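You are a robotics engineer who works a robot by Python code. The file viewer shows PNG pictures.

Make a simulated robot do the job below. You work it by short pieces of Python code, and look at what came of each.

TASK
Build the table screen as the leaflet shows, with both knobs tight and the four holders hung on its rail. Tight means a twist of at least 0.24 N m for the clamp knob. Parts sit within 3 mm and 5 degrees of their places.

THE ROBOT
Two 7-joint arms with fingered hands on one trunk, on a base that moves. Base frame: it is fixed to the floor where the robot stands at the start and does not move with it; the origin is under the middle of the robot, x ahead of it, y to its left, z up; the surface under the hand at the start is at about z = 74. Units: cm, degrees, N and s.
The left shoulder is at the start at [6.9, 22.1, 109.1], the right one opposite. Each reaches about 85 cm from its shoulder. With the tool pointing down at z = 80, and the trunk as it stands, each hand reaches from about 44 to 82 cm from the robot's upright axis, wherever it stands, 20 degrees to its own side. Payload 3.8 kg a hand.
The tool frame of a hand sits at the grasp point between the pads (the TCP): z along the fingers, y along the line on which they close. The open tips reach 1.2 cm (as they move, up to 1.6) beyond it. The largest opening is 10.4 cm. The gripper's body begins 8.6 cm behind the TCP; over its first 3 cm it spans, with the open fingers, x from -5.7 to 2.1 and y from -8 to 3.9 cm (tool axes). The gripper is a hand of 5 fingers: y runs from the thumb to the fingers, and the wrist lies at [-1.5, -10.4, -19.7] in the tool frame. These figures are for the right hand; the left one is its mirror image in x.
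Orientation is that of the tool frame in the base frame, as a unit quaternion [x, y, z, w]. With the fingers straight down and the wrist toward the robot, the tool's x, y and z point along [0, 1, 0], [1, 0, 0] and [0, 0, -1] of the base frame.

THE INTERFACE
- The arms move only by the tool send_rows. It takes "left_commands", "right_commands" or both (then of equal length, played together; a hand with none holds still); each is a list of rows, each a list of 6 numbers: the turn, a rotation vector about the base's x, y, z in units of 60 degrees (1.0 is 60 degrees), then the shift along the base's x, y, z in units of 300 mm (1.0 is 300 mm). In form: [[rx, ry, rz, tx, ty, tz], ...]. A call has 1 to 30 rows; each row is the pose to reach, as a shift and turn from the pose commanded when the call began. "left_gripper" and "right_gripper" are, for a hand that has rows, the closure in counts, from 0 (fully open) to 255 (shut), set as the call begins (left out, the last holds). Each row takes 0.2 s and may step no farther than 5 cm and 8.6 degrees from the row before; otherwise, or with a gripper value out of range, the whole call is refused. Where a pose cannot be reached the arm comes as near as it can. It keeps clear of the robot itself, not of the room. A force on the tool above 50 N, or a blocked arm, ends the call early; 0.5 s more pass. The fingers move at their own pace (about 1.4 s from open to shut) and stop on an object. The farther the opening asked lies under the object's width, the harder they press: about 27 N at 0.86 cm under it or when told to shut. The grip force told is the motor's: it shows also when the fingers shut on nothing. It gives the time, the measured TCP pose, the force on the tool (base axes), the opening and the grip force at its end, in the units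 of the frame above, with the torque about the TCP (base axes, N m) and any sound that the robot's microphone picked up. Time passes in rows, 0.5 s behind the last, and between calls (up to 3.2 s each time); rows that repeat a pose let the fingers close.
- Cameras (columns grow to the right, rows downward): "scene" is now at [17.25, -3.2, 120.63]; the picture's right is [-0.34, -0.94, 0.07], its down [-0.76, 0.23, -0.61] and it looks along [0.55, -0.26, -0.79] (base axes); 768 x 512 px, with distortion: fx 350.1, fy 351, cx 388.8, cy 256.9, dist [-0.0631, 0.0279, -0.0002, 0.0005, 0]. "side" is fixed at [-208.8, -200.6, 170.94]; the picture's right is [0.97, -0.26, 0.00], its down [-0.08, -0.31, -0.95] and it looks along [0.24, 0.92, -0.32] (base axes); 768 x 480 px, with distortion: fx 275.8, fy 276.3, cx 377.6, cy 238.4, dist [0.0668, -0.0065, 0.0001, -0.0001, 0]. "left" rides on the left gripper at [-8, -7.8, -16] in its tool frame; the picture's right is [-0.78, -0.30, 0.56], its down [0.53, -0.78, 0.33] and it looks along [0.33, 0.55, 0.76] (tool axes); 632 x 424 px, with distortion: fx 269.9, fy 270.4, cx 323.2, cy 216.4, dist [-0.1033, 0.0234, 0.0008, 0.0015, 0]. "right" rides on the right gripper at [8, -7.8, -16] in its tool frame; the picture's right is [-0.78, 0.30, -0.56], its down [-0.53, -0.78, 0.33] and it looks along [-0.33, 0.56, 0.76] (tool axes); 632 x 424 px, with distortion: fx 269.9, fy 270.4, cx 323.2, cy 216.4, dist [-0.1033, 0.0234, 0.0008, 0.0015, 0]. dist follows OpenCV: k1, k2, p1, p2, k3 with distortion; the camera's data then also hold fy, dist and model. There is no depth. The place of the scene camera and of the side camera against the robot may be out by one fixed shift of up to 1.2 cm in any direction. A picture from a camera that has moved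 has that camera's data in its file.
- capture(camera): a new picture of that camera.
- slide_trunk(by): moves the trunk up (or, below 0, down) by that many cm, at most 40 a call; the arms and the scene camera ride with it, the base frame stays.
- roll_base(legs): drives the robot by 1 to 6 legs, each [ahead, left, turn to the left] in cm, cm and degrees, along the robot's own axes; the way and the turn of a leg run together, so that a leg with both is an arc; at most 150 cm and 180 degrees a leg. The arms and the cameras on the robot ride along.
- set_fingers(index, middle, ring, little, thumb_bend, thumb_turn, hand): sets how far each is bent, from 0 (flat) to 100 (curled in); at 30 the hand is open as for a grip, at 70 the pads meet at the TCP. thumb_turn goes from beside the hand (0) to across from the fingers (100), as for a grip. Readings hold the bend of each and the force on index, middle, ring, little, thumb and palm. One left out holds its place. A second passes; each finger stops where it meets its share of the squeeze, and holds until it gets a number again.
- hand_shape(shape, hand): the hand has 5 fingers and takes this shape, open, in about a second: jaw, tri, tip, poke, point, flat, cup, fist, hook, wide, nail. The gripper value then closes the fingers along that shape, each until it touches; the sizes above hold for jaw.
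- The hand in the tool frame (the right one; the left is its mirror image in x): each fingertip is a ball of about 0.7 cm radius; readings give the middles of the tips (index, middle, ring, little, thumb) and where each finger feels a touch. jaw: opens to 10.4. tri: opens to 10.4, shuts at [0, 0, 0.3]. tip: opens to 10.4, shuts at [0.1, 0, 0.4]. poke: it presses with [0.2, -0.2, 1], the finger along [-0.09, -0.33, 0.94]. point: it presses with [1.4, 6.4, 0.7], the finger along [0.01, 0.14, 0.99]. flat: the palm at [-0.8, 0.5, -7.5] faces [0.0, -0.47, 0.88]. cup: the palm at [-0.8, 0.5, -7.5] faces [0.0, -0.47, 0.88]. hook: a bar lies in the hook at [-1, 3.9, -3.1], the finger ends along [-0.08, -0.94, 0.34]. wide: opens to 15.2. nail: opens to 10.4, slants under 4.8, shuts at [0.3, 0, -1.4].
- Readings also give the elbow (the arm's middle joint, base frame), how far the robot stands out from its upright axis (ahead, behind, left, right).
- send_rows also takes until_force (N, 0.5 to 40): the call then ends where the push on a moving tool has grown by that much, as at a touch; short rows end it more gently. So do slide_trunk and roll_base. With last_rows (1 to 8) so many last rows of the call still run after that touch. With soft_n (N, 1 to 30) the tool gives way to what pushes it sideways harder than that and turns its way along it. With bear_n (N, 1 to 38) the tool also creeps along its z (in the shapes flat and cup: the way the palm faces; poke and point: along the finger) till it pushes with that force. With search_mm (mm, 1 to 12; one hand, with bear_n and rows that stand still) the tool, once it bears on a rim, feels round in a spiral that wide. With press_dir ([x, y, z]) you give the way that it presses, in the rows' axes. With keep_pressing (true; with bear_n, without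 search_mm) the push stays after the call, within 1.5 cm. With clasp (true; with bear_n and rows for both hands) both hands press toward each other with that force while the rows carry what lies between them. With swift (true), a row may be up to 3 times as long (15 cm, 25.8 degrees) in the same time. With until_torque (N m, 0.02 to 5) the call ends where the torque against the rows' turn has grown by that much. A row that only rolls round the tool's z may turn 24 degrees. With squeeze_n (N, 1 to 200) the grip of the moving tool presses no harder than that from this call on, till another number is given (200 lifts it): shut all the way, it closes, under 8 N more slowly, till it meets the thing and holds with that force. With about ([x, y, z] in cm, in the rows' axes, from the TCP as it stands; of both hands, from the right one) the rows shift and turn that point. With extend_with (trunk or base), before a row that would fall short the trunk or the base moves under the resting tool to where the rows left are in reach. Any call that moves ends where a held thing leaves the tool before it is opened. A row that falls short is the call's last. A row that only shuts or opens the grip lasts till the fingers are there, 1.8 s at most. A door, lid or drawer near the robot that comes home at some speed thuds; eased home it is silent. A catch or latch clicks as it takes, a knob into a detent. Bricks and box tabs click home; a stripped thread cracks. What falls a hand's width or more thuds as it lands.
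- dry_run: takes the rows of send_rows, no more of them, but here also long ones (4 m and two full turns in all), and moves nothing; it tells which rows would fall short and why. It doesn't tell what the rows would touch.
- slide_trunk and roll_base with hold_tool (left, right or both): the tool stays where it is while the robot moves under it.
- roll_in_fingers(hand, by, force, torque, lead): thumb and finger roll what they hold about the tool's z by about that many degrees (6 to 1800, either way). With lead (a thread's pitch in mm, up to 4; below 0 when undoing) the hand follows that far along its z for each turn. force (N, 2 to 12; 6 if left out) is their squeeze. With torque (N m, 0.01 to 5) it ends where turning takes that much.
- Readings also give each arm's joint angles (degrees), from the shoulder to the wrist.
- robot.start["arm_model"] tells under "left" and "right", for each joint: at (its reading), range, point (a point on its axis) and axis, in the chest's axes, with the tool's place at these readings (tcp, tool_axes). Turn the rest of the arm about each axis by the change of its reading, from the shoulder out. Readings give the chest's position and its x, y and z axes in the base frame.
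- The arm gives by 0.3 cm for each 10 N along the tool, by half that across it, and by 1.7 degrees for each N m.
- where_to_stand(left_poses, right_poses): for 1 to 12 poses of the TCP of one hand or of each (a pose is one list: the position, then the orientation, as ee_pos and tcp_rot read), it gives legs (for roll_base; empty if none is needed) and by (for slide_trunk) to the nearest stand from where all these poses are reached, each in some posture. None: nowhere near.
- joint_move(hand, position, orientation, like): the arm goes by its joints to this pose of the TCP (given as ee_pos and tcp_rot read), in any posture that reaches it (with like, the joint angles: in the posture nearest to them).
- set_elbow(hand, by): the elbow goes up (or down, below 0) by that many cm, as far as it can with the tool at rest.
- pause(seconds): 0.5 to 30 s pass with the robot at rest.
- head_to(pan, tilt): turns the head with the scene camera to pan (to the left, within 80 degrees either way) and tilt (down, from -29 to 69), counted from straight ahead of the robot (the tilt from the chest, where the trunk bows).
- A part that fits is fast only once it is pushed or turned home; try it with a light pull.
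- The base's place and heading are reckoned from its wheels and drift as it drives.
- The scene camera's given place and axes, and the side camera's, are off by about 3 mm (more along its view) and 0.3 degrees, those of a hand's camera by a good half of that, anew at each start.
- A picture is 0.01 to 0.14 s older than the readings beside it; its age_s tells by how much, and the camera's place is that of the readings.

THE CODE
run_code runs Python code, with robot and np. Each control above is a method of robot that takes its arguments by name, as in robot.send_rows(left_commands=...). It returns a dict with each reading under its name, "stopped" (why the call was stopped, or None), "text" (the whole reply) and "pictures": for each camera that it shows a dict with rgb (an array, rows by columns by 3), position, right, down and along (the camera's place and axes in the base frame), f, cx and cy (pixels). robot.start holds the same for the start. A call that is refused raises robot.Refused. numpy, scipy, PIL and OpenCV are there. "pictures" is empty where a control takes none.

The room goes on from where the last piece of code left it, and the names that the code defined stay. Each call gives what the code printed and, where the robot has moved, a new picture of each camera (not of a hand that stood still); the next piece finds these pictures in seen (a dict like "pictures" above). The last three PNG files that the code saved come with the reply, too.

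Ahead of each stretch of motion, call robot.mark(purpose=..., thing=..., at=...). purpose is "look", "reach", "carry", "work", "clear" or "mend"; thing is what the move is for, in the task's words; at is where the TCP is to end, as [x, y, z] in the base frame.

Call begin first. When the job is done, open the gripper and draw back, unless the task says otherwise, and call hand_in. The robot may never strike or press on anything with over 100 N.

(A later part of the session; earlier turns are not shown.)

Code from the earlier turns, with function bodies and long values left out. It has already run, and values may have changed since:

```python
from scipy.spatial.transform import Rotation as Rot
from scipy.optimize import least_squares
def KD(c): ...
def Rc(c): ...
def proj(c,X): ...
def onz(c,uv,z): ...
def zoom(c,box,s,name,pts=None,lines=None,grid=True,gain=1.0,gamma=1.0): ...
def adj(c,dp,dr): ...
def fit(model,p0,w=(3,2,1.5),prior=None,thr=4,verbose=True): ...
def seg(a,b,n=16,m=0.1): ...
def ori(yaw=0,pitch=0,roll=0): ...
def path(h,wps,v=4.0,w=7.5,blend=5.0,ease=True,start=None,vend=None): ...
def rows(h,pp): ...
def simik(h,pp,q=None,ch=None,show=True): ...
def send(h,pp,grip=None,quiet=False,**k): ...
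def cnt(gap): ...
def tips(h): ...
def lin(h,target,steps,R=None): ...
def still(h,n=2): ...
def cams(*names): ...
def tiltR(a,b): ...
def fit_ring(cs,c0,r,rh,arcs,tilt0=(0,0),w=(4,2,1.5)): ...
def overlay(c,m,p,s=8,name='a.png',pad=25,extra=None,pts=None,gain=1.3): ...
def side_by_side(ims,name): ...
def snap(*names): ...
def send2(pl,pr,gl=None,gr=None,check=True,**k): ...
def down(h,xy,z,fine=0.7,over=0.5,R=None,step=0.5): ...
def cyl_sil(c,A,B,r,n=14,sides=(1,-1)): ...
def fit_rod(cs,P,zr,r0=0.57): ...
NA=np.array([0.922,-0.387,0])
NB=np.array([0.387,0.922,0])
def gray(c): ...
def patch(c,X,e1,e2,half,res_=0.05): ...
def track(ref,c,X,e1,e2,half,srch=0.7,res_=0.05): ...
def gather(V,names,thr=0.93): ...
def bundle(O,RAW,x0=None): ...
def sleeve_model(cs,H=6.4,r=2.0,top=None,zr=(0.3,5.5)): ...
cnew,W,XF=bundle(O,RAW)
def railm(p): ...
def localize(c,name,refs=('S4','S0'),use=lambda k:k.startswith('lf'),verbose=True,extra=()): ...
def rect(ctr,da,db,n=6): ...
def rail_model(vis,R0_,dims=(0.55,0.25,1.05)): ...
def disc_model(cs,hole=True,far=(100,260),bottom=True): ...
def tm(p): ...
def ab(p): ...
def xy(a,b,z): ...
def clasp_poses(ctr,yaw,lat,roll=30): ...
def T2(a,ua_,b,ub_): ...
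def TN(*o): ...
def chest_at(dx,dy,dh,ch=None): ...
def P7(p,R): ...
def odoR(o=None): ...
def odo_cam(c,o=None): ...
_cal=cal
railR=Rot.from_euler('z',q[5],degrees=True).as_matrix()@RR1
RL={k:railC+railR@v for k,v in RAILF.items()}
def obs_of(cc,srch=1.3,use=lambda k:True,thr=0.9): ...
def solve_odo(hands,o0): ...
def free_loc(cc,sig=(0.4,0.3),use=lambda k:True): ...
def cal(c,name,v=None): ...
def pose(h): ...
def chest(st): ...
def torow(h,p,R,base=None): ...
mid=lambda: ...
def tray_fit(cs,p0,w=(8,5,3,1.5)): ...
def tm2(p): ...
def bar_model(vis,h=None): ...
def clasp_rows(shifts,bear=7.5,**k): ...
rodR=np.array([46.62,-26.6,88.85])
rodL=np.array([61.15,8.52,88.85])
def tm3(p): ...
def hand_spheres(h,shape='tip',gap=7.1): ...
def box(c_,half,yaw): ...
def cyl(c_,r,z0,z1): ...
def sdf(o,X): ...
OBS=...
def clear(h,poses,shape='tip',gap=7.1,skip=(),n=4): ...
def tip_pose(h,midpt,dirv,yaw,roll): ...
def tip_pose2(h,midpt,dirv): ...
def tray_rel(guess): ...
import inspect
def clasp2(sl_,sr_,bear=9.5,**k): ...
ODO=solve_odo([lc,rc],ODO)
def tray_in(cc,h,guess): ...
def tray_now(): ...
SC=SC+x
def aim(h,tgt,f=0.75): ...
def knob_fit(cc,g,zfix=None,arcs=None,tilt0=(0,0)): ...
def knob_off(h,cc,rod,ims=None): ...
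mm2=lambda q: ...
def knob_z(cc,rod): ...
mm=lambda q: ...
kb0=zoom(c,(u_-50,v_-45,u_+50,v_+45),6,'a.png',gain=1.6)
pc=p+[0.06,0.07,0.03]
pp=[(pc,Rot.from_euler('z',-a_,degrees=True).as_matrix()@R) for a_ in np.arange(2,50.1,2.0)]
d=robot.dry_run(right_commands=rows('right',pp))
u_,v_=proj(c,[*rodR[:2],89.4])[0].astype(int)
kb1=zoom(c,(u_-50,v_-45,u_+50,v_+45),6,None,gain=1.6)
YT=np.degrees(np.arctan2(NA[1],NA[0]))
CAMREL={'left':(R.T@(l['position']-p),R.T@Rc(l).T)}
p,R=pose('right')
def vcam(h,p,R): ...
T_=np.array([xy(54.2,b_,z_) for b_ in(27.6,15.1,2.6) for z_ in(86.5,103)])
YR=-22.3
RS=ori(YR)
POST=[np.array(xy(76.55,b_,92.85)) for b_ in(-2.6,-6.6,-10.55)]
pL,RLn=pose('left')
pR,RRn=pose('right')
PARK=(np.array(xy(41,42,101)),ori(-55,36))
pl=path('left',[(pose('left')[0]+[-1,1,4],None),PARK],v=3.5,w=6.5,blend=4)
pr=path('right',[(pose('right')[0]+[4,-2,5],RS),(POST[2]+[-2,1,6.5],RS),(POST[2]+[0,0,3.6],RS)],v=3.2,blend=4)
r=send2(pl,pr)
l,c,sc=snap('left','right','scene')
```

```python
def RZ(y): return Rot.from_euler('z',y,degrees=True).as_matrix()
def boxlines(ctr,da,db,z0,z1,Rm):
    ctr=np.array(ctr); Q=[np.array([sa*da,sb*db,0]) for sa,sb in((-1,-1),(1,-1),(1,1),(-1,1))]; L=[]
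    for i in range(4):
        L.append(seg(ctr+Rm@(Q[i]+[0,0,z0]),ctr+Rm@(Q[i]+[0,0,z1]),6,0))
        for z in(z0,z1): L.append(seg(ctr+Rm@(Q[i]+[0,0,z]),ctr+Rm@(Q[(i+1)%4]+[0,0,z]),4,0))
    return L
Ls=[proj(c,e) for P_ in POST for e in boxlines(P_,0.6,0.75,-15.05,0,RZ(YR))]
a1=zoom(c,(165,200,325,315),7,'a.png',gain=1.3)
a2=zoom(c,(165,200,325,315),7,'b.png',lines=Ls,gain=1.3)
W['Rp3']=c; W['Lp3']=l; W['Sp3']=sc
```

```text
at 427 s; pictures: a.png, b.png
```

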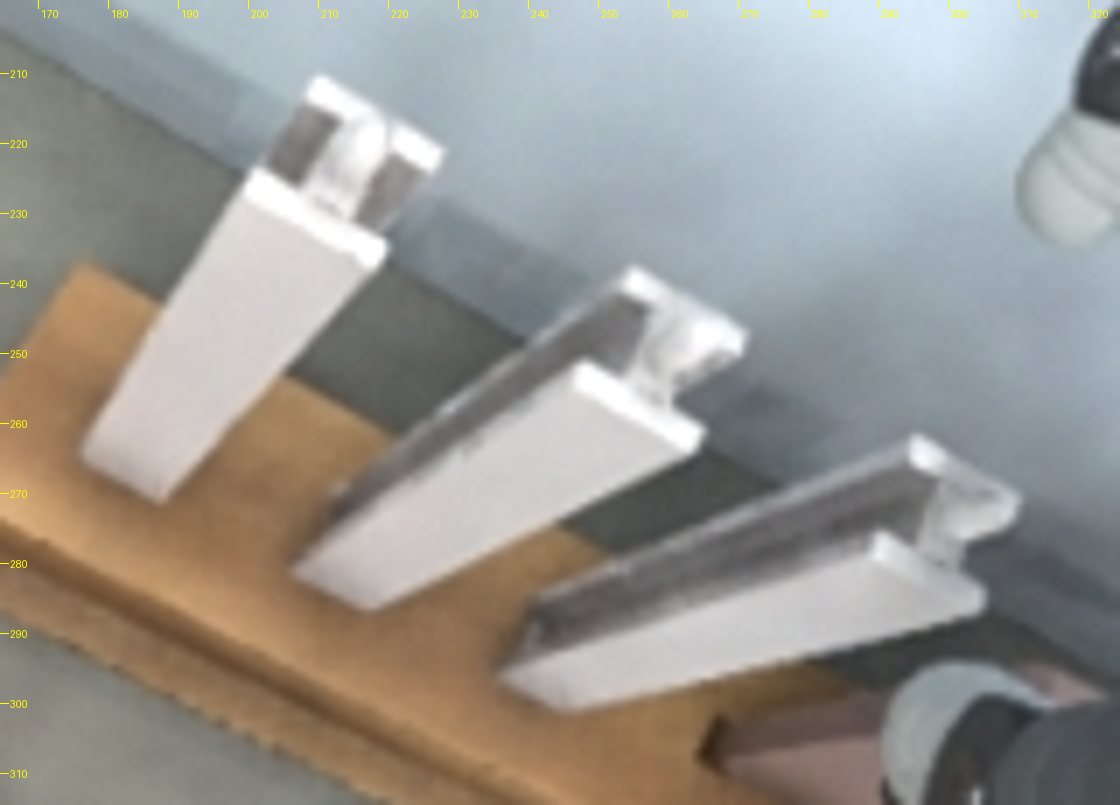

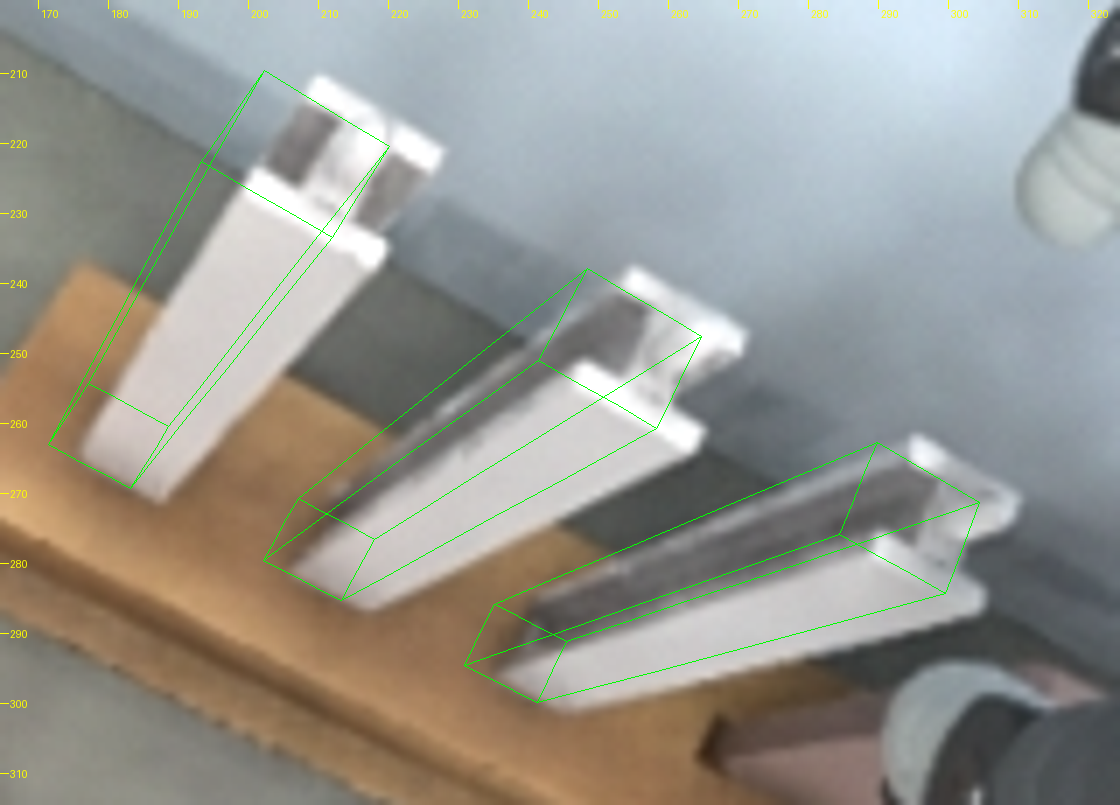

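```python
def post_edges(cc,top,Rm,da=0.62,db=0.75,z0=-15.05,z1=0,ends=True):
    top=np.array(top,float); v=Rm.T@(cc['position']-top); Q=[np.array([sa*da,sb*db,0]) for sa,sb in((-1,-1),(1,-1),(1,1),(-1,1))]
    ang=[np.arctan2(*(np.array([[v[0],v[1]],[-v[1],v[0]]])@(v[:2]-q_[:2]))[::-1]) for q_ in Q]
    L=[]
    for i in(int(np.argmin(ang)),int(np.argmax(ang))):
        L.append((cc,seg(top+Rm@(Q[i]+[0,0,z0]),top+Rm@(Q[i]+[0,0,z1]),20,0.05)))
    return L
def m3(p,cc=c):
    L=[]
    for i in range(3):
        top=np.r_[p[2*i:2*i+2],p[6]]; Rm=RZ(YR); da,db=p[7],p[8]
        L+=post_edges(cc,top,Rm,da,db,z0=77.8-p[6])
        L.append((cc,seg(top+Rm@[da,-db,0],top+Rm@[da,db,0],6,0.15)))
        L.append((cc,seg(top+Rm@[-da,-db,p[9]-p[6]],top+Rm@[-da,db,p[9]-p[6]],6,0.15)))
        if i: L.append((cc,seg(top+Rm@[-da,db,77.8-p[6]],top+Rm@[-da,db,0],14,0.1)))
    return L
p0=np.r_[np.concatenate([(P_-0.53*NB+0.05*NA)[:2] for P_ in POST]),92.85,0.62,0.75,77.8]
q=fit(m3,p0,w=(3,2,1.5),prior=lambda q:[(q[9]-77.8)*3,(q[6]-92.85)*3]); overlay(c,m3,q,name='a.png')
print([ab(np.r_[q[2*i:2*i+2],q[6]]) for i in range(3)])
c2,x=free_loc(c); l2,_=free_loc(l); sc2,_=free_loc(sc)
def m3b(p): return [e for i in range(3) for cc in(sc2,) for e in post_edges(cc,np.r_[xy(76.6,p[i],0)[:2],92.85],RZ(YR),z1=-1)]
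qs=fit(m3b,[-2.8,-6.8,-10.8],w=(2,1.5,1.2),thr=2); overlay(sc2,m3b,qs,name='b.png')
```

```text
fit [ 69.54 -32.56  68.01 -36.19  66.48 -39.88  92.06   0.76   0.81  77.87] n 173 med 0.12
[array([76.72, -3.1 , 92.06]), array([76.71, -7.05, 92.06]), array([ 76.73, -11.04,  92.06])]
Traceback (most recent call last):
  File "code110", line 21, in <module>
    c2,x=free_loc(c); l2,_=free_loc(l); sc2,_=free_loc(sc)
         ~~~~~~~~^^^
  File "code64", line 28, in free_loc
    x=least_squares(f,np.zeros(6),loss='soft_l1').x; c2=adj(cc,x[:3],x[3:]); print('free_loc',len(X),x,np.median(np.linalg.norm(proj(c2,X)-U,axis=1)).round(2)); return c2,x
      ~~~~~~~~~~~~~^^^^^^^^^^^^^^^^^^^^^^^^^^^^^^
  File "code64", line 27, in <lambda>
    X,U,N=obs_of(cc,use=use); f=lambda x:np.r_[((proj(adj(cc,x[:3],x[3:]),X)-U)/0.2).ravel(),x[:3]/sig[0],x[3:]/sig[1]]
                                                 ~~~~^^^^^^^^^^^^^^^^^^^^^^^
  File "code2", line 12, in proj
    q=(X-c['position'])@Rc(c).T
       ~^~~~~~~~~~~~~~
ValueError: operands could not be broadcast together with shapes (1,0) (3,)
at 427 s; pictures: a.png
```

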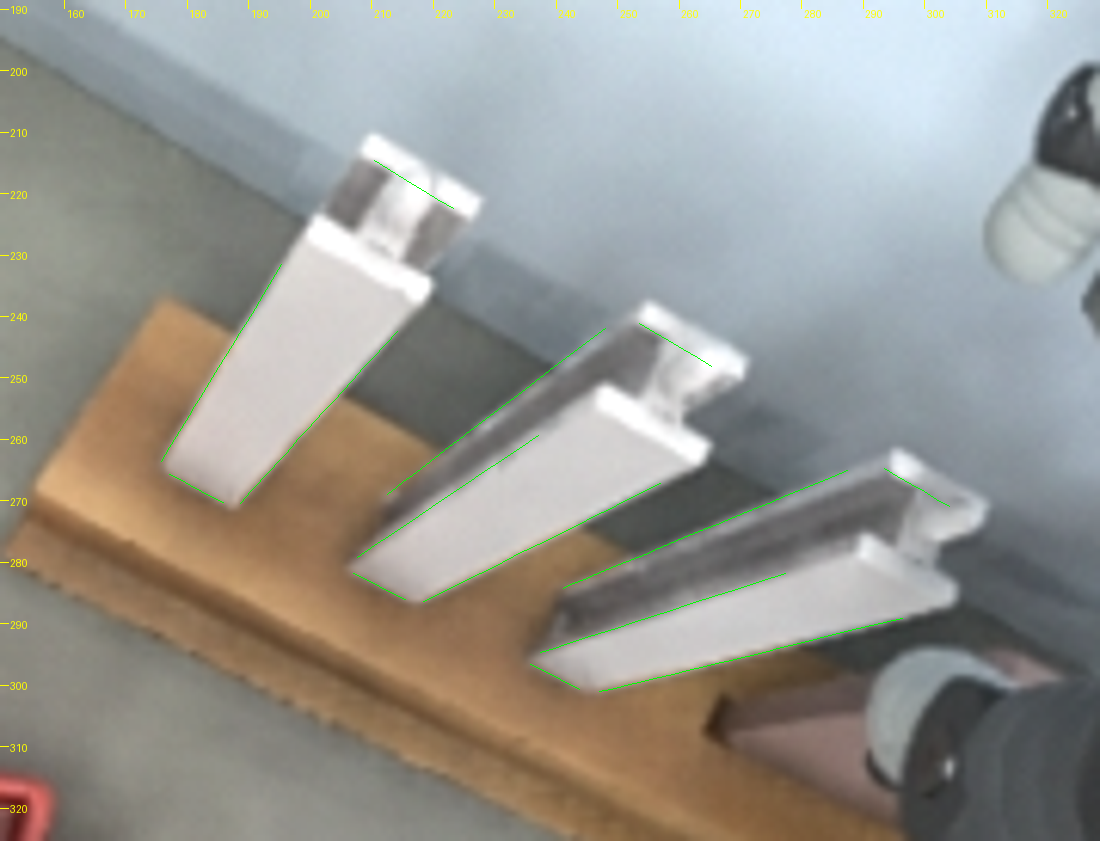

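```python
l2,_=free_loc(l); sc2,_=free_loc(sc)
def m3b(p): return [e for i in range(3) for cc in(sc2,) for e in post_edges(cc,np.r_[xy(76.7,p[i],0)[:2],92.85],RZ(YR),da=0.75,db=0.78,z1=-1)]
qs=fit(m3b,[-2.8,-6.8,-10.8],w=(2,1.5,1.2),thr=2); overlay(sc2,m3b,qs,name='b.png')
for uv in[(209.8,210.3),(228.2,220.8),(200.8,223.8),(219.6,234),(200.0,226.0),(218.0,237.4),(295.2,261.7),(310.3,270.5),(288.5,278.3),(304.3,286.5)]:
    print(uv,ab(onz(c,uv,92.85)))
print(ODO,SC)
```

```text
free_loc 59 [ 0.08  0.08 -0.07  0.29  0.44  0.57] 0.09
free_loc 89 [ 0.01 -0.03  0.05  0.03  0.03  0.03] 0.07
fit [ -2.69  -6.72 -10.77] n 120 med 0.71
(209.8, 210.3) [77.4  -2.32 92.85]
(228.2, 220.8) [77.46 -3.87 92.85]
(200.8, 223.8) [76.14 -2.33 92.85]
(219.6, 234) [76.21 -3.84 92.85]
(200.0, 226.0) [75.97 -2.37 92.85]
(218.0, 237.4) [75.92 -3.87 92.85]
(295.2, 261.7) [ 77.46 -10.2   92.85]
(310.3, 270.5) [ 77.48 -11.78  92.85]
(288.5, 278.3) [ 75.92 -10.21  92.85]
(304.3, 286.5) [ 75.98 -11.77  92.85]
[-0.01 -0.1  -0.14] [-0.    0.02 -0.09 -0.03  0.02  0.22]
at 427 s; pictures: b.png
```

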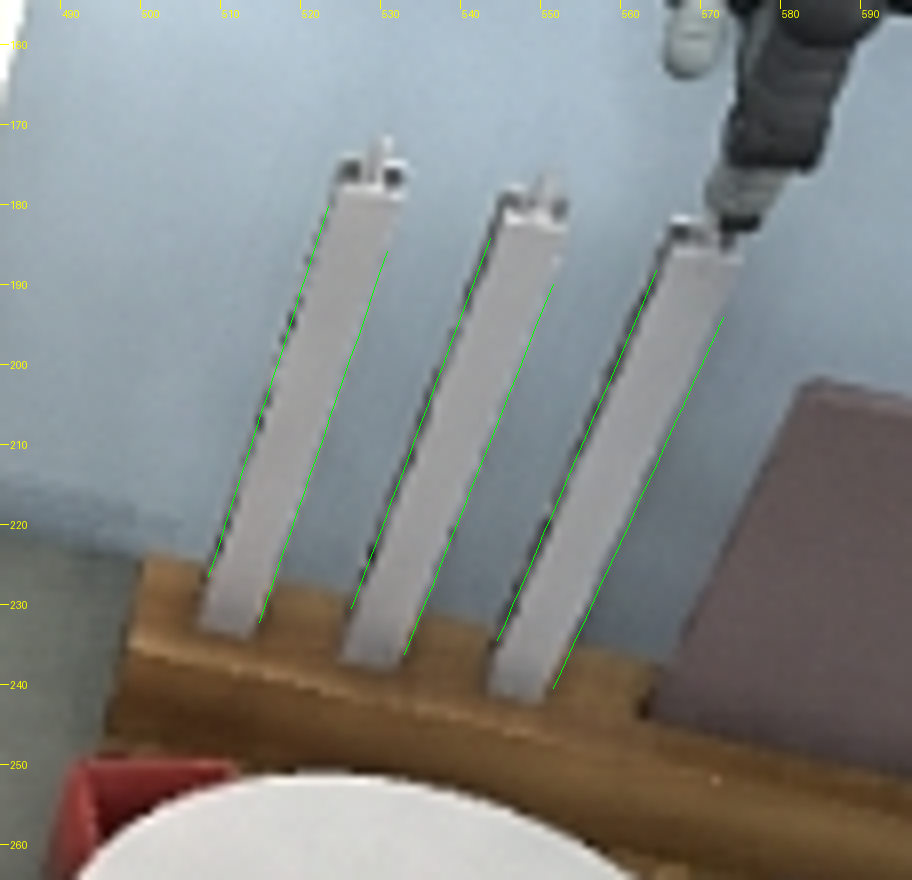

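```python
PARM=[np.array(xy(76.7,b_,92.85)) for b_ in(-3.1,-7.05,-11.02)]
aP=aim('right',PARM[2]-0.05*NA,0.85)
pp=path('right',[([*aP,94.5],RS),([*aP,89.0],RS)],v=1.8,blend=1)
print(clear('right',pp,shape='tri',gap=4.6,n=4))
r=send('right',pp); print(ab(pose('right')[0]))
c,=snap('right')
def post_in(cc,g,z0=-15.05,z1=-5.5,tilt=False,t0=(0,0),name='a.png',w=(5,3,1.5)):
    def m(p):
        Rm=tiltR(p[2],p[3])@RZ(YR); top=np.r_[p[:2],g[2]]
        return post_edges(cc,top,Rm,0.76,0.78,z0,z1)+[(cc,seg(top+Rm@[-0.76,0.78,z0],top+Rm@[-0.76,0.78,z1],16,0.05))]
    k_=0.05 if tilt else 20
    q=fit(m,[g[0],g[1],*t0],w=w,prior=lambda q:[(q[2]-t0[0])*k_,(q[3]-t0[1])*k_]); overlay(cc,m,q,name=name,pad=40); return q
q=post_in(c,PARM[2]); print('post',ab(np.r_[q[:2],0]),'rel',RS.T@(np.r_[q[:2],89]-pose('right')[0]))
```

```text
[('post3', (1.1, 47)), ('wall', (2.5, 13)), ('post2', (2.8, 9)), ('panA', (2.8, 19))]
t 428.7 stopped: None
  right [ 66.48 -39.71  89.04] z [-0.  0. -1.] y [ 0.93 -0.37 -0.  ] F [0.0, -0.1, -0.8] M [-0.03, -0.04, -0.02] gap 4.65 grip 0.0 ff [0.1, 0.0, 0.1, 0.0, 0.1, 0.0]
   q [92.3, 41.4, -105.0, 58.1, 69.2, -46.0, 48.7] tips [[0.88, 3.0, 0.38], [-0.81, 3.07, 0.41], [-2.5, -0.66, -5.47], [-3.55, -0.79, -6.16], [0.0, -3.14, 0.3]]
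   right joints allow a turn about the tool's z of : [50.0, -50.0]
[ 76.66 -10.88  89.04]
fit [ 66.57 -39.79   0.    -0.  ] n 52 med 0.1
post [ 76.77 -10.92   0.  ] rel [-0.04  0.11  0.04]
at 429 s; pictures: scene, right, side, a.png
```

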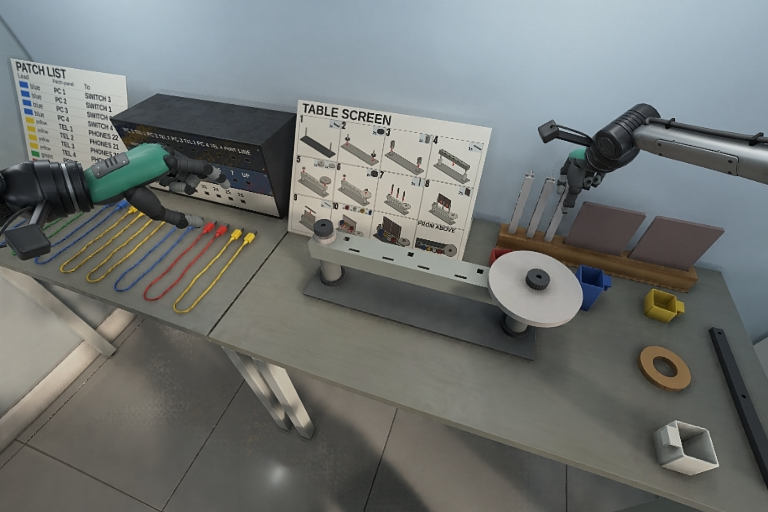

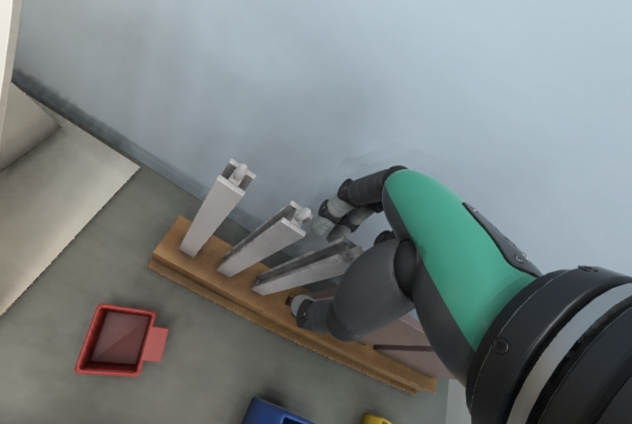

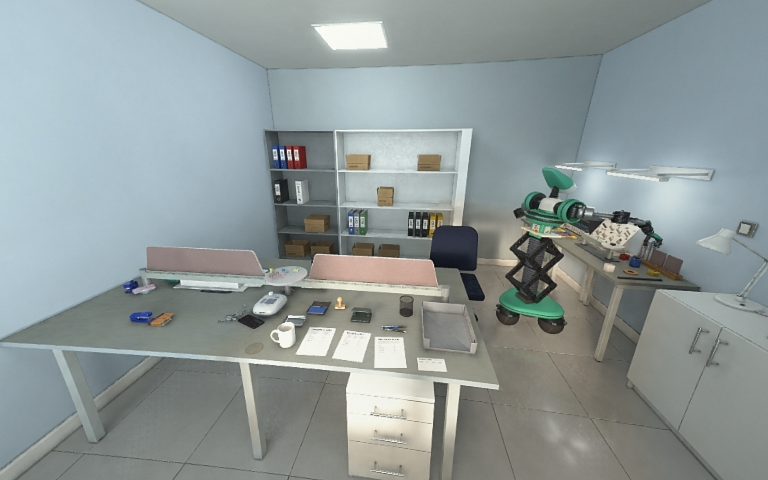

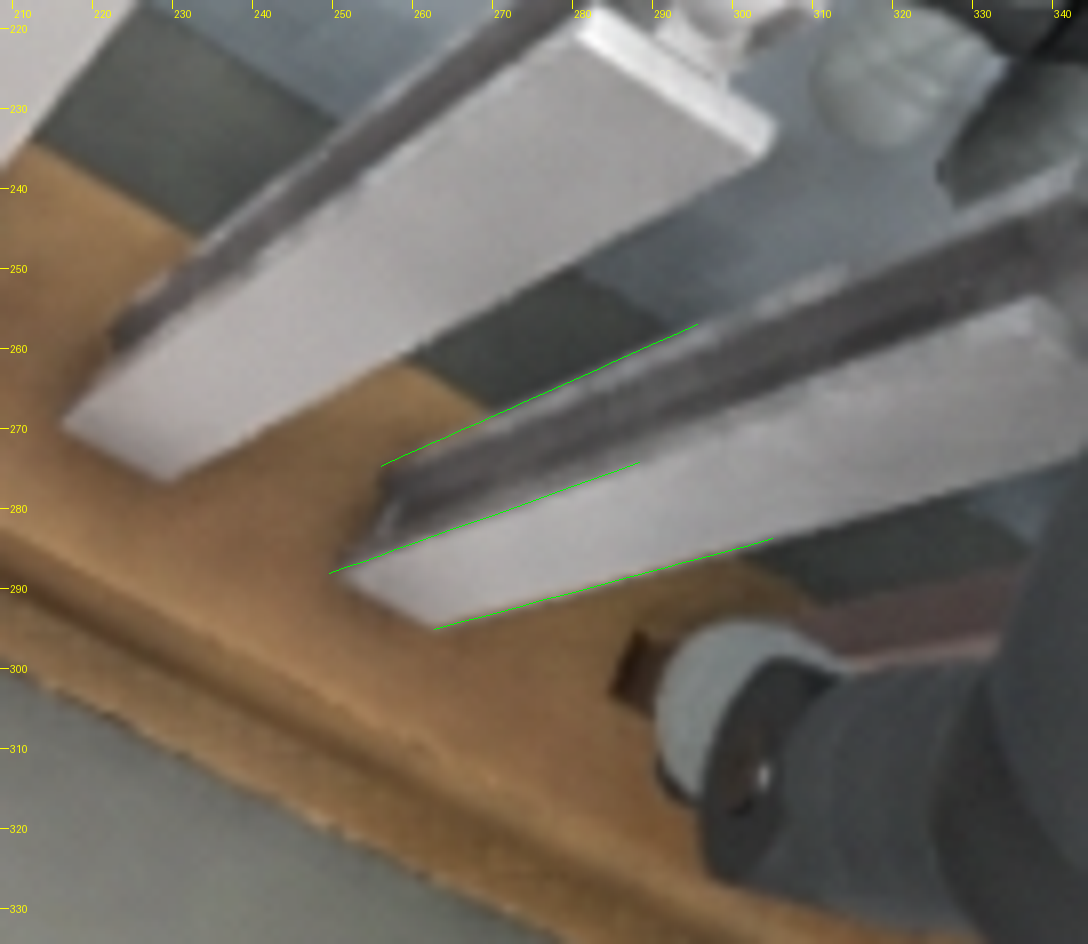

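```python
r=send('right',still('right',1),grip=255,squeeze_n=16)
robot.mark(purpose='carry',thing='post',at=[60.27,4.44,97.8])
p,R=pose('right'); G0=(p.copy(),R.copy())
r=send('right',[(p+[0,0,z],R) for z in(0.25,0.7,1.3,2.0,2.8,3.6,4.4,5.1,5.6)])
c,l,sc=snap('right','left','scene')
p,R=pose('right'); g=p+[0,0,3.85]
u_,v_=proj(c,p+[0,0,-11])[0].astype(int); zoom(c,(u_-40,v_-50,u_+80,v_+35),9,'a.png',gain=1.3)
u_,v_=proj(sc,p+[0,0,-8])[0].astype(int); zoom(sc,(u_-40,v_-50,u_+40,v_+50),9,'b.png',gain=1.3)
```

```text
t 430.6 stopped: None
  right [ 66.48 -39.68  89.08] z [-0.  0. -1.] y [ 0.93 -0.37 -0.  ] F [-0.1, 1.3, 0.1] M [0.0, -0.01, -0.05] gap 1.01 grip 11.3 ff [2.4, 3.5, 0.0, 0.0, 5.8, 0.1]
   q [92.3, 41.4, -104.9, 58.2, 69.2, -46.1, 48.7] tips [[0.89, 1.02, 0.35], [-0.91, 0.86, 0.48], [-2.54, -0.69, -5.56], [-3.6, -0.78, -6.37], [-0.07, -1.72, 0.34]]
   left_mean force : [-0.04, 0.0, -0.02]
   right_mean force : [0.13, 0.19, 0.38]
   right_touch : [[0.71, 0.47, 0.3], [-0.83, 0.41, 0.35], None, None, [0.02, -1.07, 0.28]]
   right joints allow a turn about the tool's z of : [50.0, -50.0]
t 432.8 stopped: None
  right [ 66.47 -39.91  94.76] z [-0. -0. -1.] y [ 0.93 -0.37 -0.  ] F [0.3, 0.3, -0.1] M [-0.02, 0.0, -0.02] gap 0.9 grip 11.7 ff [4.9, 7.0, 0.1, 0.0, 11.5, 0.0]
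   q [97.0, 43.6, -102.1, 61.6, 70.2, -52.4, 46.3] tips [[0.75, 0.95, 0.33], [-0.75, 0.88, 0.44], [-2.5, -0.58, -6.44], [-3.67, -0.57, -7.01], [-0.08, -1.57, 0.26]]
   right_touch : [[0.69, 0.64, 0.45], [-0.7, 0.39, 0.48], None, None, [0.0, -1.14, 0.31]]
   right joints allow a turn about the tool's z of : [60.0, -60.0]
at 433 s; pictures: scene, right, side, a.png, b.png
```

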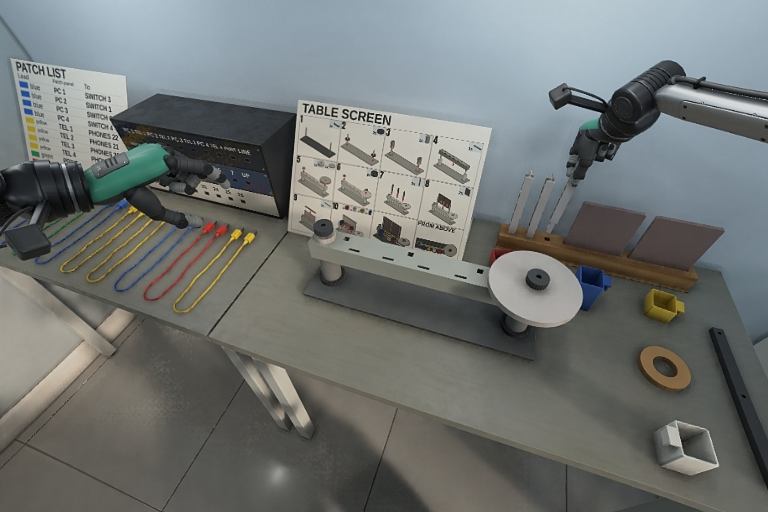

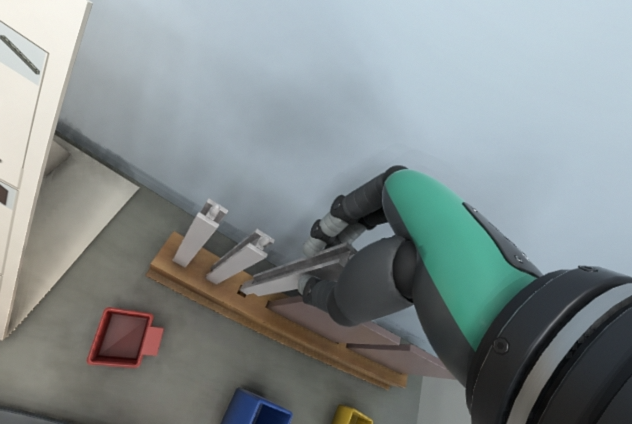

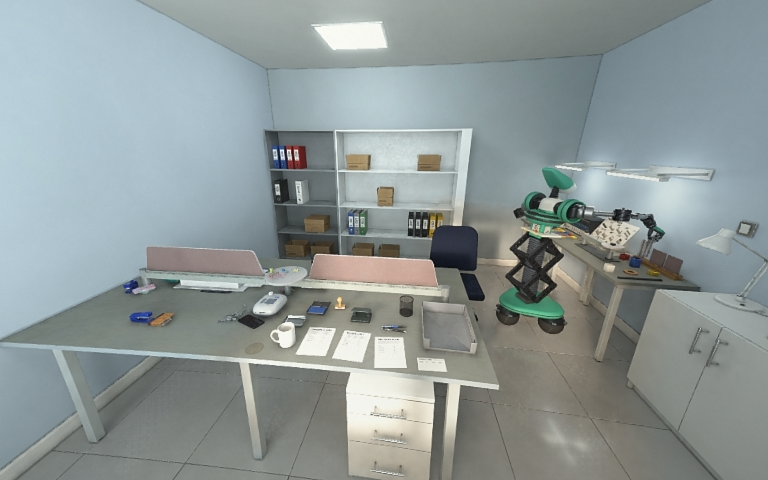

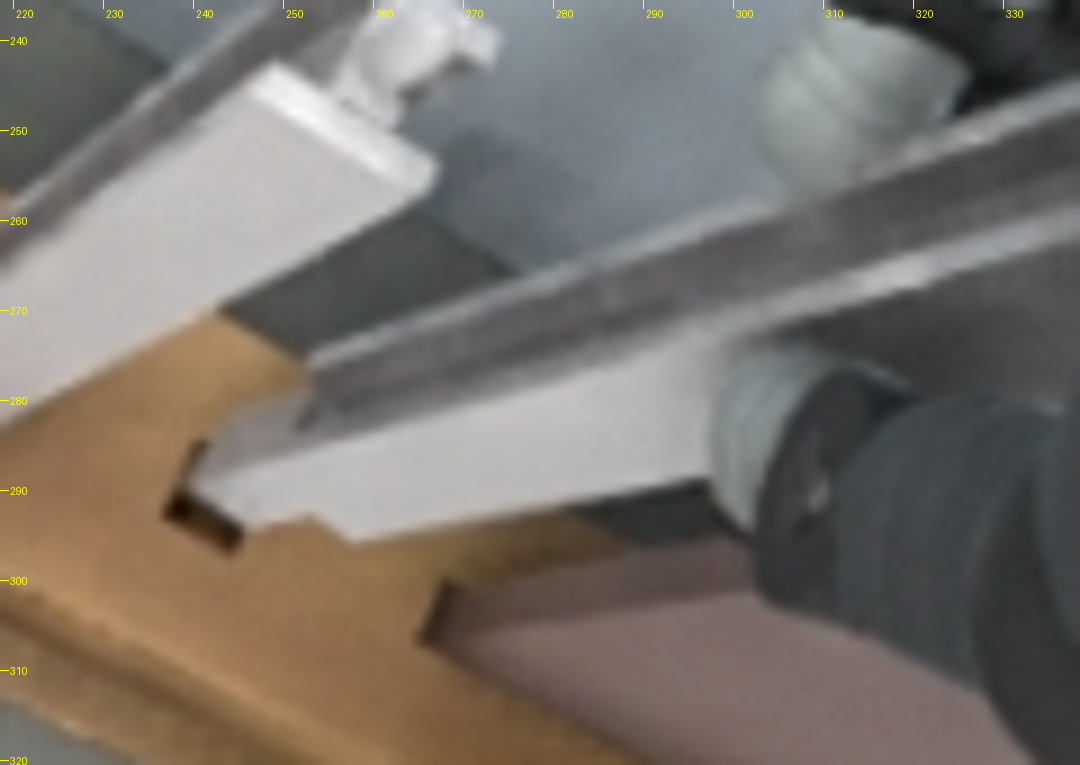

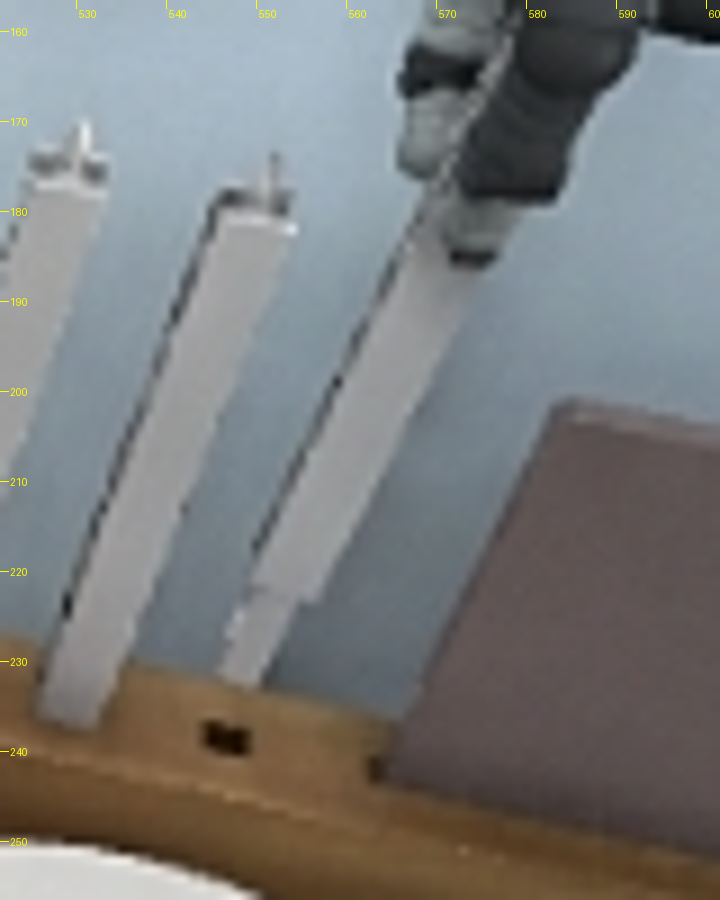

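```python
def held_post(cc,h,p0,zs=11.28,ten=3.3,tw=0.47,free=False,name='a.png',w=(6,3,1.5)):
    """pose of the held post in the tool: p=(x,y at TCP level, tilt1, tilt2, yaw, zs, ten, tw)"""
    P,R=pose(h); B=R@np.array([[0,1,0],[1,0,0],[0,0,-1.]])  # columns: a-like, b-like, up
    def frame(p):
        Rm=B@tiltR(p[2],p[3])@RZ(p[4]); return P+B@[p[0],p[1],0],Rm
    def m(p):
        o_,Rm=frame(p); T=lambda *v:o_+Rm@np.array(v,float); z=-p[5]; zt=z-p[6]; t=p[7]; L=[]
        for (sa,sb,z1) in((0.76,0.78,-2.0),(-0.76,-0.78,-4.5),(-0.76,0.78,-3.2)):
            L.append((cc,seg(T(sa,sb,z),T(sa,sb,z1),20,0.06)))
        L.append((cc,seg(T(-0.76,-0.78,z),T(-0.76,0.1,z),5,0.2)))
        L.append((cc,seg(T(t,t,zt),T(t,t,z-1.2),6,0.15))); L.append((cc,seg(T(-t,-t,zt),T(-t,-t,z-0.8),7,0.15)))
        L.append((cc,seg(T(-t,-t,zt),T(-t,t,zt),5,0.2))); L.append((cc,seg(T(-t,t,zt),T(t,t,zt),5,0.2)))
        return L
    k_=1 if free else 30
    q=fit(m,list(p0)+[0,zs,ten,tw],w=w,thr=3,prior=lambda q:[q[4]*0.1,(q[5]-zs)*6,(q[6]-ten)*k_,(q[7]-tw)*k_,(q[0]-p0[0])*1,(q[1]-p0[1])*1])
    if name: overlay(cc,m,q,name=name,pad=15)
    o_,Rm=frame(q); return q,o_,Rm
q,o_,Rm=held_post(c,'right',[0,0,2,0],free=True)
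print('axis',ab(Rm[:,2]),'tenon end',ab(o_-Rm[:,2]*(q[5]+q[6])),'tcp',ab(pose('right')[0]))
sc2,_=free_loc(sc); l2,_=free_loc(l)
def ms(p): return [e for cc in(sc2,l2) for e in post_edges(cc,np.r_[p[:2],94.7],tiltR(p[2],p[3])@RZ(YR),0.76,0.78,-11,-2.5)]
q2=fit(ms,[66.6,-39.45,1.8,0],w=(2.5,1.5,1.2),thr=2); print(ab(tiltR(q2[2],q2[3])[:,2]),ab(np.r_[q2[:2],0]))
side_by_side([overlay(sc2,ms,q2,name=None,pad=12),overlay(l2,ms,q2,name=None,pad=12,gain=1)],'b.png')
```

```text
fit [ 0.53 -1.    7.34  3.06 -9.74 11.27  2.45  0.5 ] n 90 med 0.17
axis [ 0.06 -0.13  0.99] tenon end [ 76.5  -10.35  81.17] tcp [ 76.73 -11.07  94.76]
free_loc 89 [-0.01 -0.07  0.05  0.04  0.02  0.04] 0.07
free_loc 59 [-0.06  0.26 -0.08  0.12  0.16  0.21] 0.1
fit [ 66.4  -39.19  -1.8   -1.82] n 73 med 0.17
[-0.04  0.02  1.  ] [ 76.38 -10.43   0.  ]
at 433 s; pictures: a.png, b.png
```

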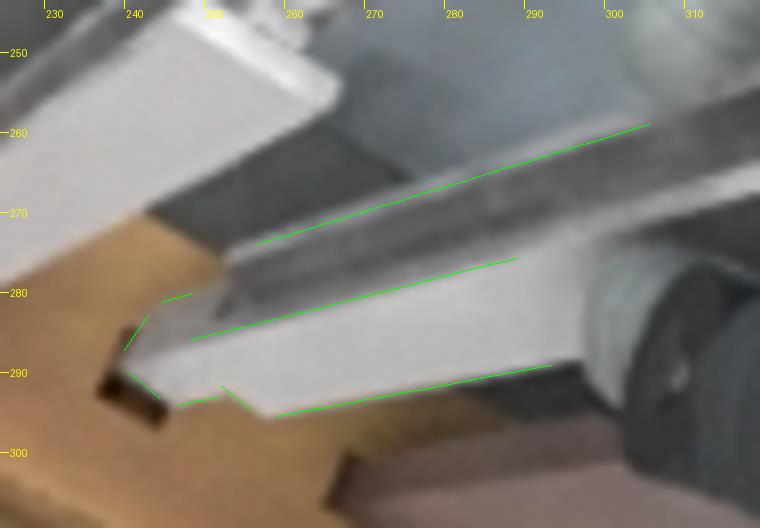

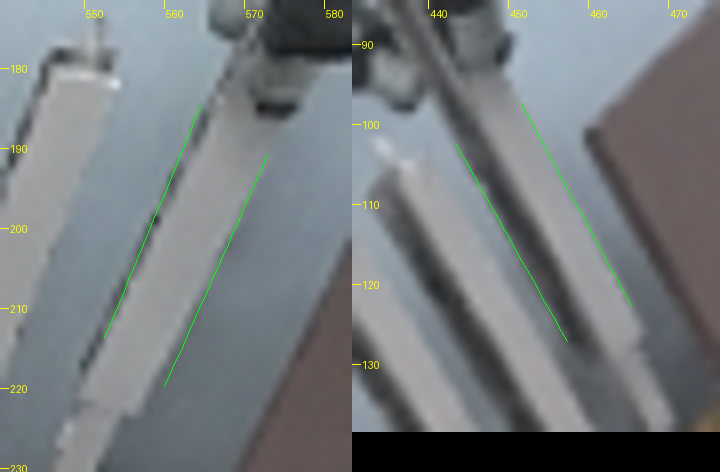

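```python
tS=np.r_[RL['sq1'][:2]-0.25*NB[:2],103.0]
pp=path('right',[(xy(72,-10,103),RS),(xy(56,12,106.5),RS),(tS+[0,0,2.5],RS),(tS,RS)],v=3.6,blend=5)
E=np.array([p_-[0,0,14.6] for p_,_ in pp]); print(len(pp),sorted([(round(float(sdf(o_,E).min()),1),k) for k,o_ in OBS.items() if k!='post3'])[:4])
d=robot.dry_run(right_commands=rows('right',pp)); print(d['text'][:40]); simik('right',pp)
r=send('right',pp)
c,l,sc=snap('right','left','scene'); sc2,_=free_loc(sc); l2,_=free_loc(l); c2,_=free_loc(c)
def look3(X,cs,hw=(40,40,40),s=(5,5,5),name='a.png',lines=None,gain=(1.2,1.0,1.2)):
    ims=[]
    for cc,w_,s_,g_ in zip(cs,hw,s,gain):
        u_,v_=proj(cc,X)[0].astype(int); ims.append(zoom(cc,(u_-w_,v_-w_,u_+w_,v_+w_),s_,None,gain=g_,lines=None if lines is None else [proj(cc,e) for e in lines]))
    side_by_side(ims,name)
look3(RL['sq1']+[0,0,4],(c2,l2,sc2),hw=(32,45,32),s=(7,5,7))
```

```text
17 [(1.9, 'rail'), (2.2, 'ringL'), (2.5, 'slL'), (3.3, 'panA')]
every row is in reach
right fingertips a
right q [105.  -2. -99.  63.  66. -83.  86.] elbow [ 31. -20. 124.] err 0.01 0.0 worst 0.02
t 437.4 stopped: None
  right [ 60.14   4.2  103.08] z [ 0.  0. -1.] y [ 0.92 -0.38  0.  ] F [0.0, 0.2, 0.9] M [0.01, 0.01, 0.03] gap 0.92 grip 11.1 ff [5.3, 8.7, 0.0, 0.0, 11.4, 0.1]
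   q [103.5, -2.0, -96.4, 63.1, 63.5, -84.1, 85.8] tips [[0.91, 0.98, 0.4], [-0.74, 0.92, 0.37], [-2.5, -0.58, -6.44], [-3.67, -0.57, -7.01], [-0.08, -1.57, 0.26]]
   right_touch : [[0.51, 0.77, 0.42], [-0.77, 0.34, 0.45], None, None, [-0.1, -1.05, 0.28]]
   right joints allow a turn about the tool's z of : [30.0, -110.0]
free_loc 69 [ 0.01 -0.05  0.07  0.03  0.04  0.02] 0.08
free_loc 48 [-0.08  0.24 -0.08  0.12  0.17  0.25] 0.09
free_loc 63 [-0.1   0.22 -0.06  0.08  0.05  0.25] 0.15
at 437 s; pictures: scene, right, side, a.png
```

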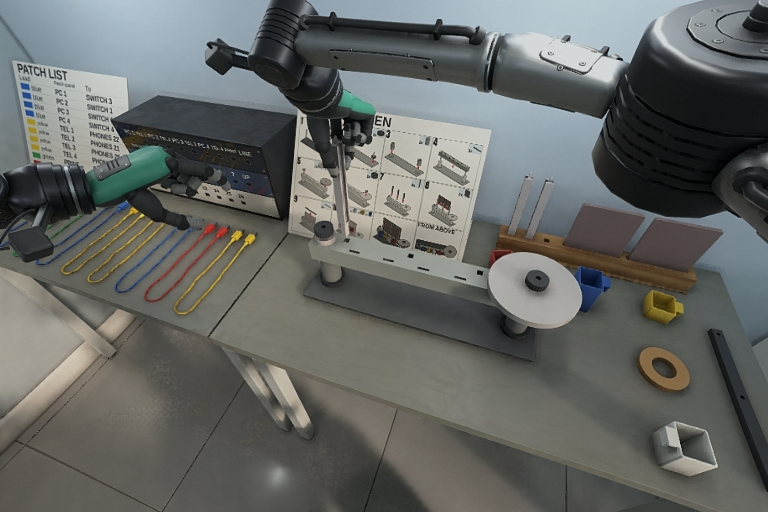

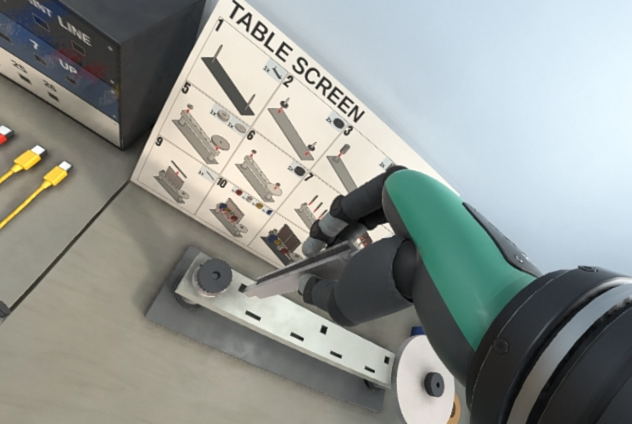

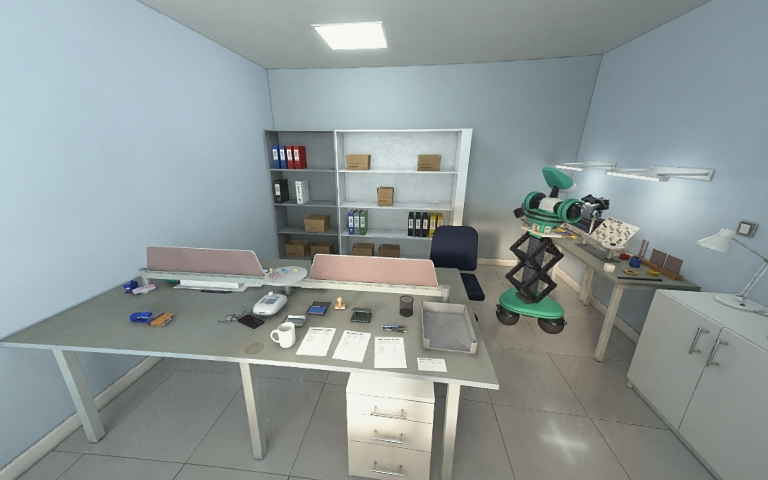

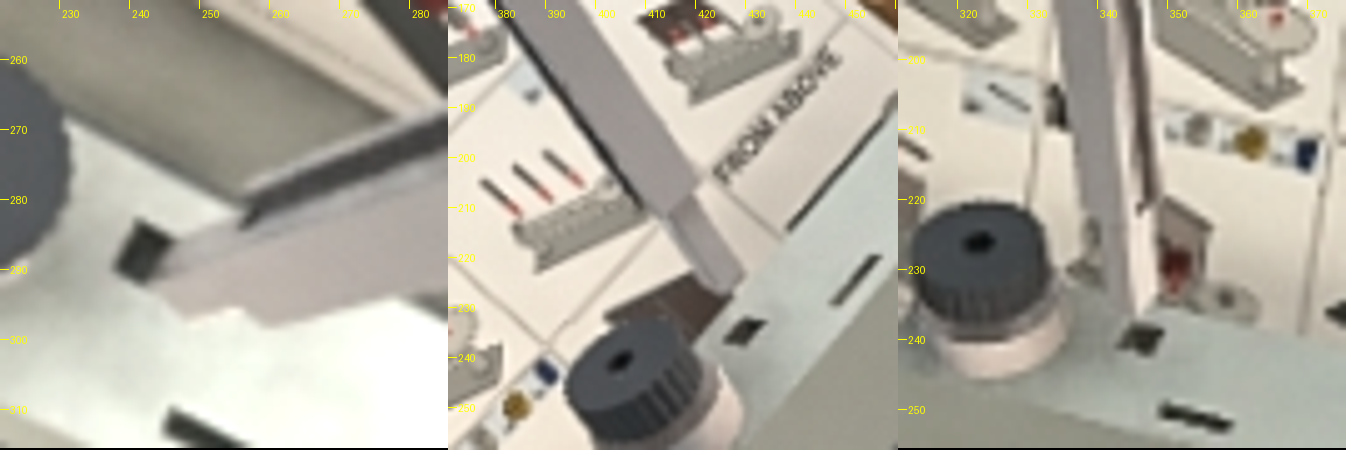

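```python
raw={n:robot.capture(camera=n)['pictures'][n] for n in('left','right','scene')}
ODO=solve_odo([_cal(raw['left'],'left'),_cal(raw['right'],'right')],ODO)
sc=cal(raw['scene'],'scene'); _,x=free_loc(sc); SC=SC+x
def loc3():
    out=[]
    for cc in snap('right','left','scene'):
        X,U,N=obs_of(cc)
        if len(X)<4: print('few feats',len(X)); out.append(cc); continue
        wt=np.array([3. if n.startswith('r_') else 1. for n in N])[:,None]
        f=lambda x:np.r_[((proj(adj(cc,x[:3],x[3:]),X)-U)*wt/0.2).ravel(),x[:3]/0.4,x[3:]/0.3]
        x=least_squares(f,np.zeros(6),loss='soft_l1').x; out.append(adj(cc,x[:3],x[3:])); print('loc',len(X),sum(n.startswith('r_') for n in N),x,end=' | ')
    print(); return out
TEN=3.3;TW=0.48
def post_model(cs,ztop=(7.0,8.5,8.5)):
    def m(p):
        Rm=tiltR(p[3],p[4])@RZ(YR+p[5]); o_=np.array(p[:3]); T=lambda *v:o_+Rm@np.array(v,float); L=[]; ten=p[6]; t=p[7]
        for cc,zt in zip(cs,ztop):
            L+=post_edges(cc,o_,Rm,0.76,0.78,ten+0.6,ten+zt)
            v=Rm.T@(cc['position']-o_); steep=v[2]/np.linalg.norm(v[:2])
            L+=[(e[0],e[1][::3]) for e in post_edges(cc,o_,Rm,t,t,0.25,ten-0.3-0.35*steep)]
            sb=np.sign(v[1])
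            L.append((cc,seg(T(-t,-t,0),T(-t,t,0),5,0.25)))
            L.append((cc,seg(T(-t,sb*t,0),T(t,sb*t,0),4,0.25)))
        return L
    return m
def post_fit(cs,g,free=False,w=(4,2,1.5),name='a.png'):
    m=post_model(cs)
    q=fit(m,list(g)+[TEN,TW],w=w,thr=3,prior=lambda q:[q[5]*0.1,(q[6]-TEN)*30,(q[7]-TW)*(3 if free else 40)])
    side_by_side([overlay(cc,m,q,s=6,name=None,pad=14,gain=1.1) for cc in cs],name)
    Rm=tiltR(q[3],q[4]); print('tenon end',ab(q[:3]),'axis',ab(Rm[:,2])*57.3,'yaw',q[5]); return q
cs=loc3()
q=post_fit(cs,[*RL['sq1'][:2],88.6,0,0,0],free=True); print('hole',ab(RL['sq1']),'tcp',ab(pose('right')[0]))
```

```text
[48, 62]
odo [-0.13  0.13  0.02] [np.float64(1.15), np.float64(0.46)]
free_loc 70 [ 0.13 -0.29  0.06  0.02  0.04 -0.14] 0.09
loc 61 7 [-0.01 -0.16 -0.08  0.06 -0.04  0.12] | loc 49 7 [ 0.14 -0.09 -0.08  0.12  0.17  0.08] | loc 70 7 [ 0.01 -0.03  0.02  0.01  0.02  0.01] | 
fit [ 59.8    4.5   88.41  -0.29  -0.5  -14.98   3.3    0.47] n 158 med 0.14
tenon end [53.39 27.29 88.41] axis [-0.57  0.07 57.3 ] yaw -14.98174433035203
hole [53.85 27.42 86.5 ] tcp [ 53.55  27.46 103.08]
at 437 s; pictures: a.png
```

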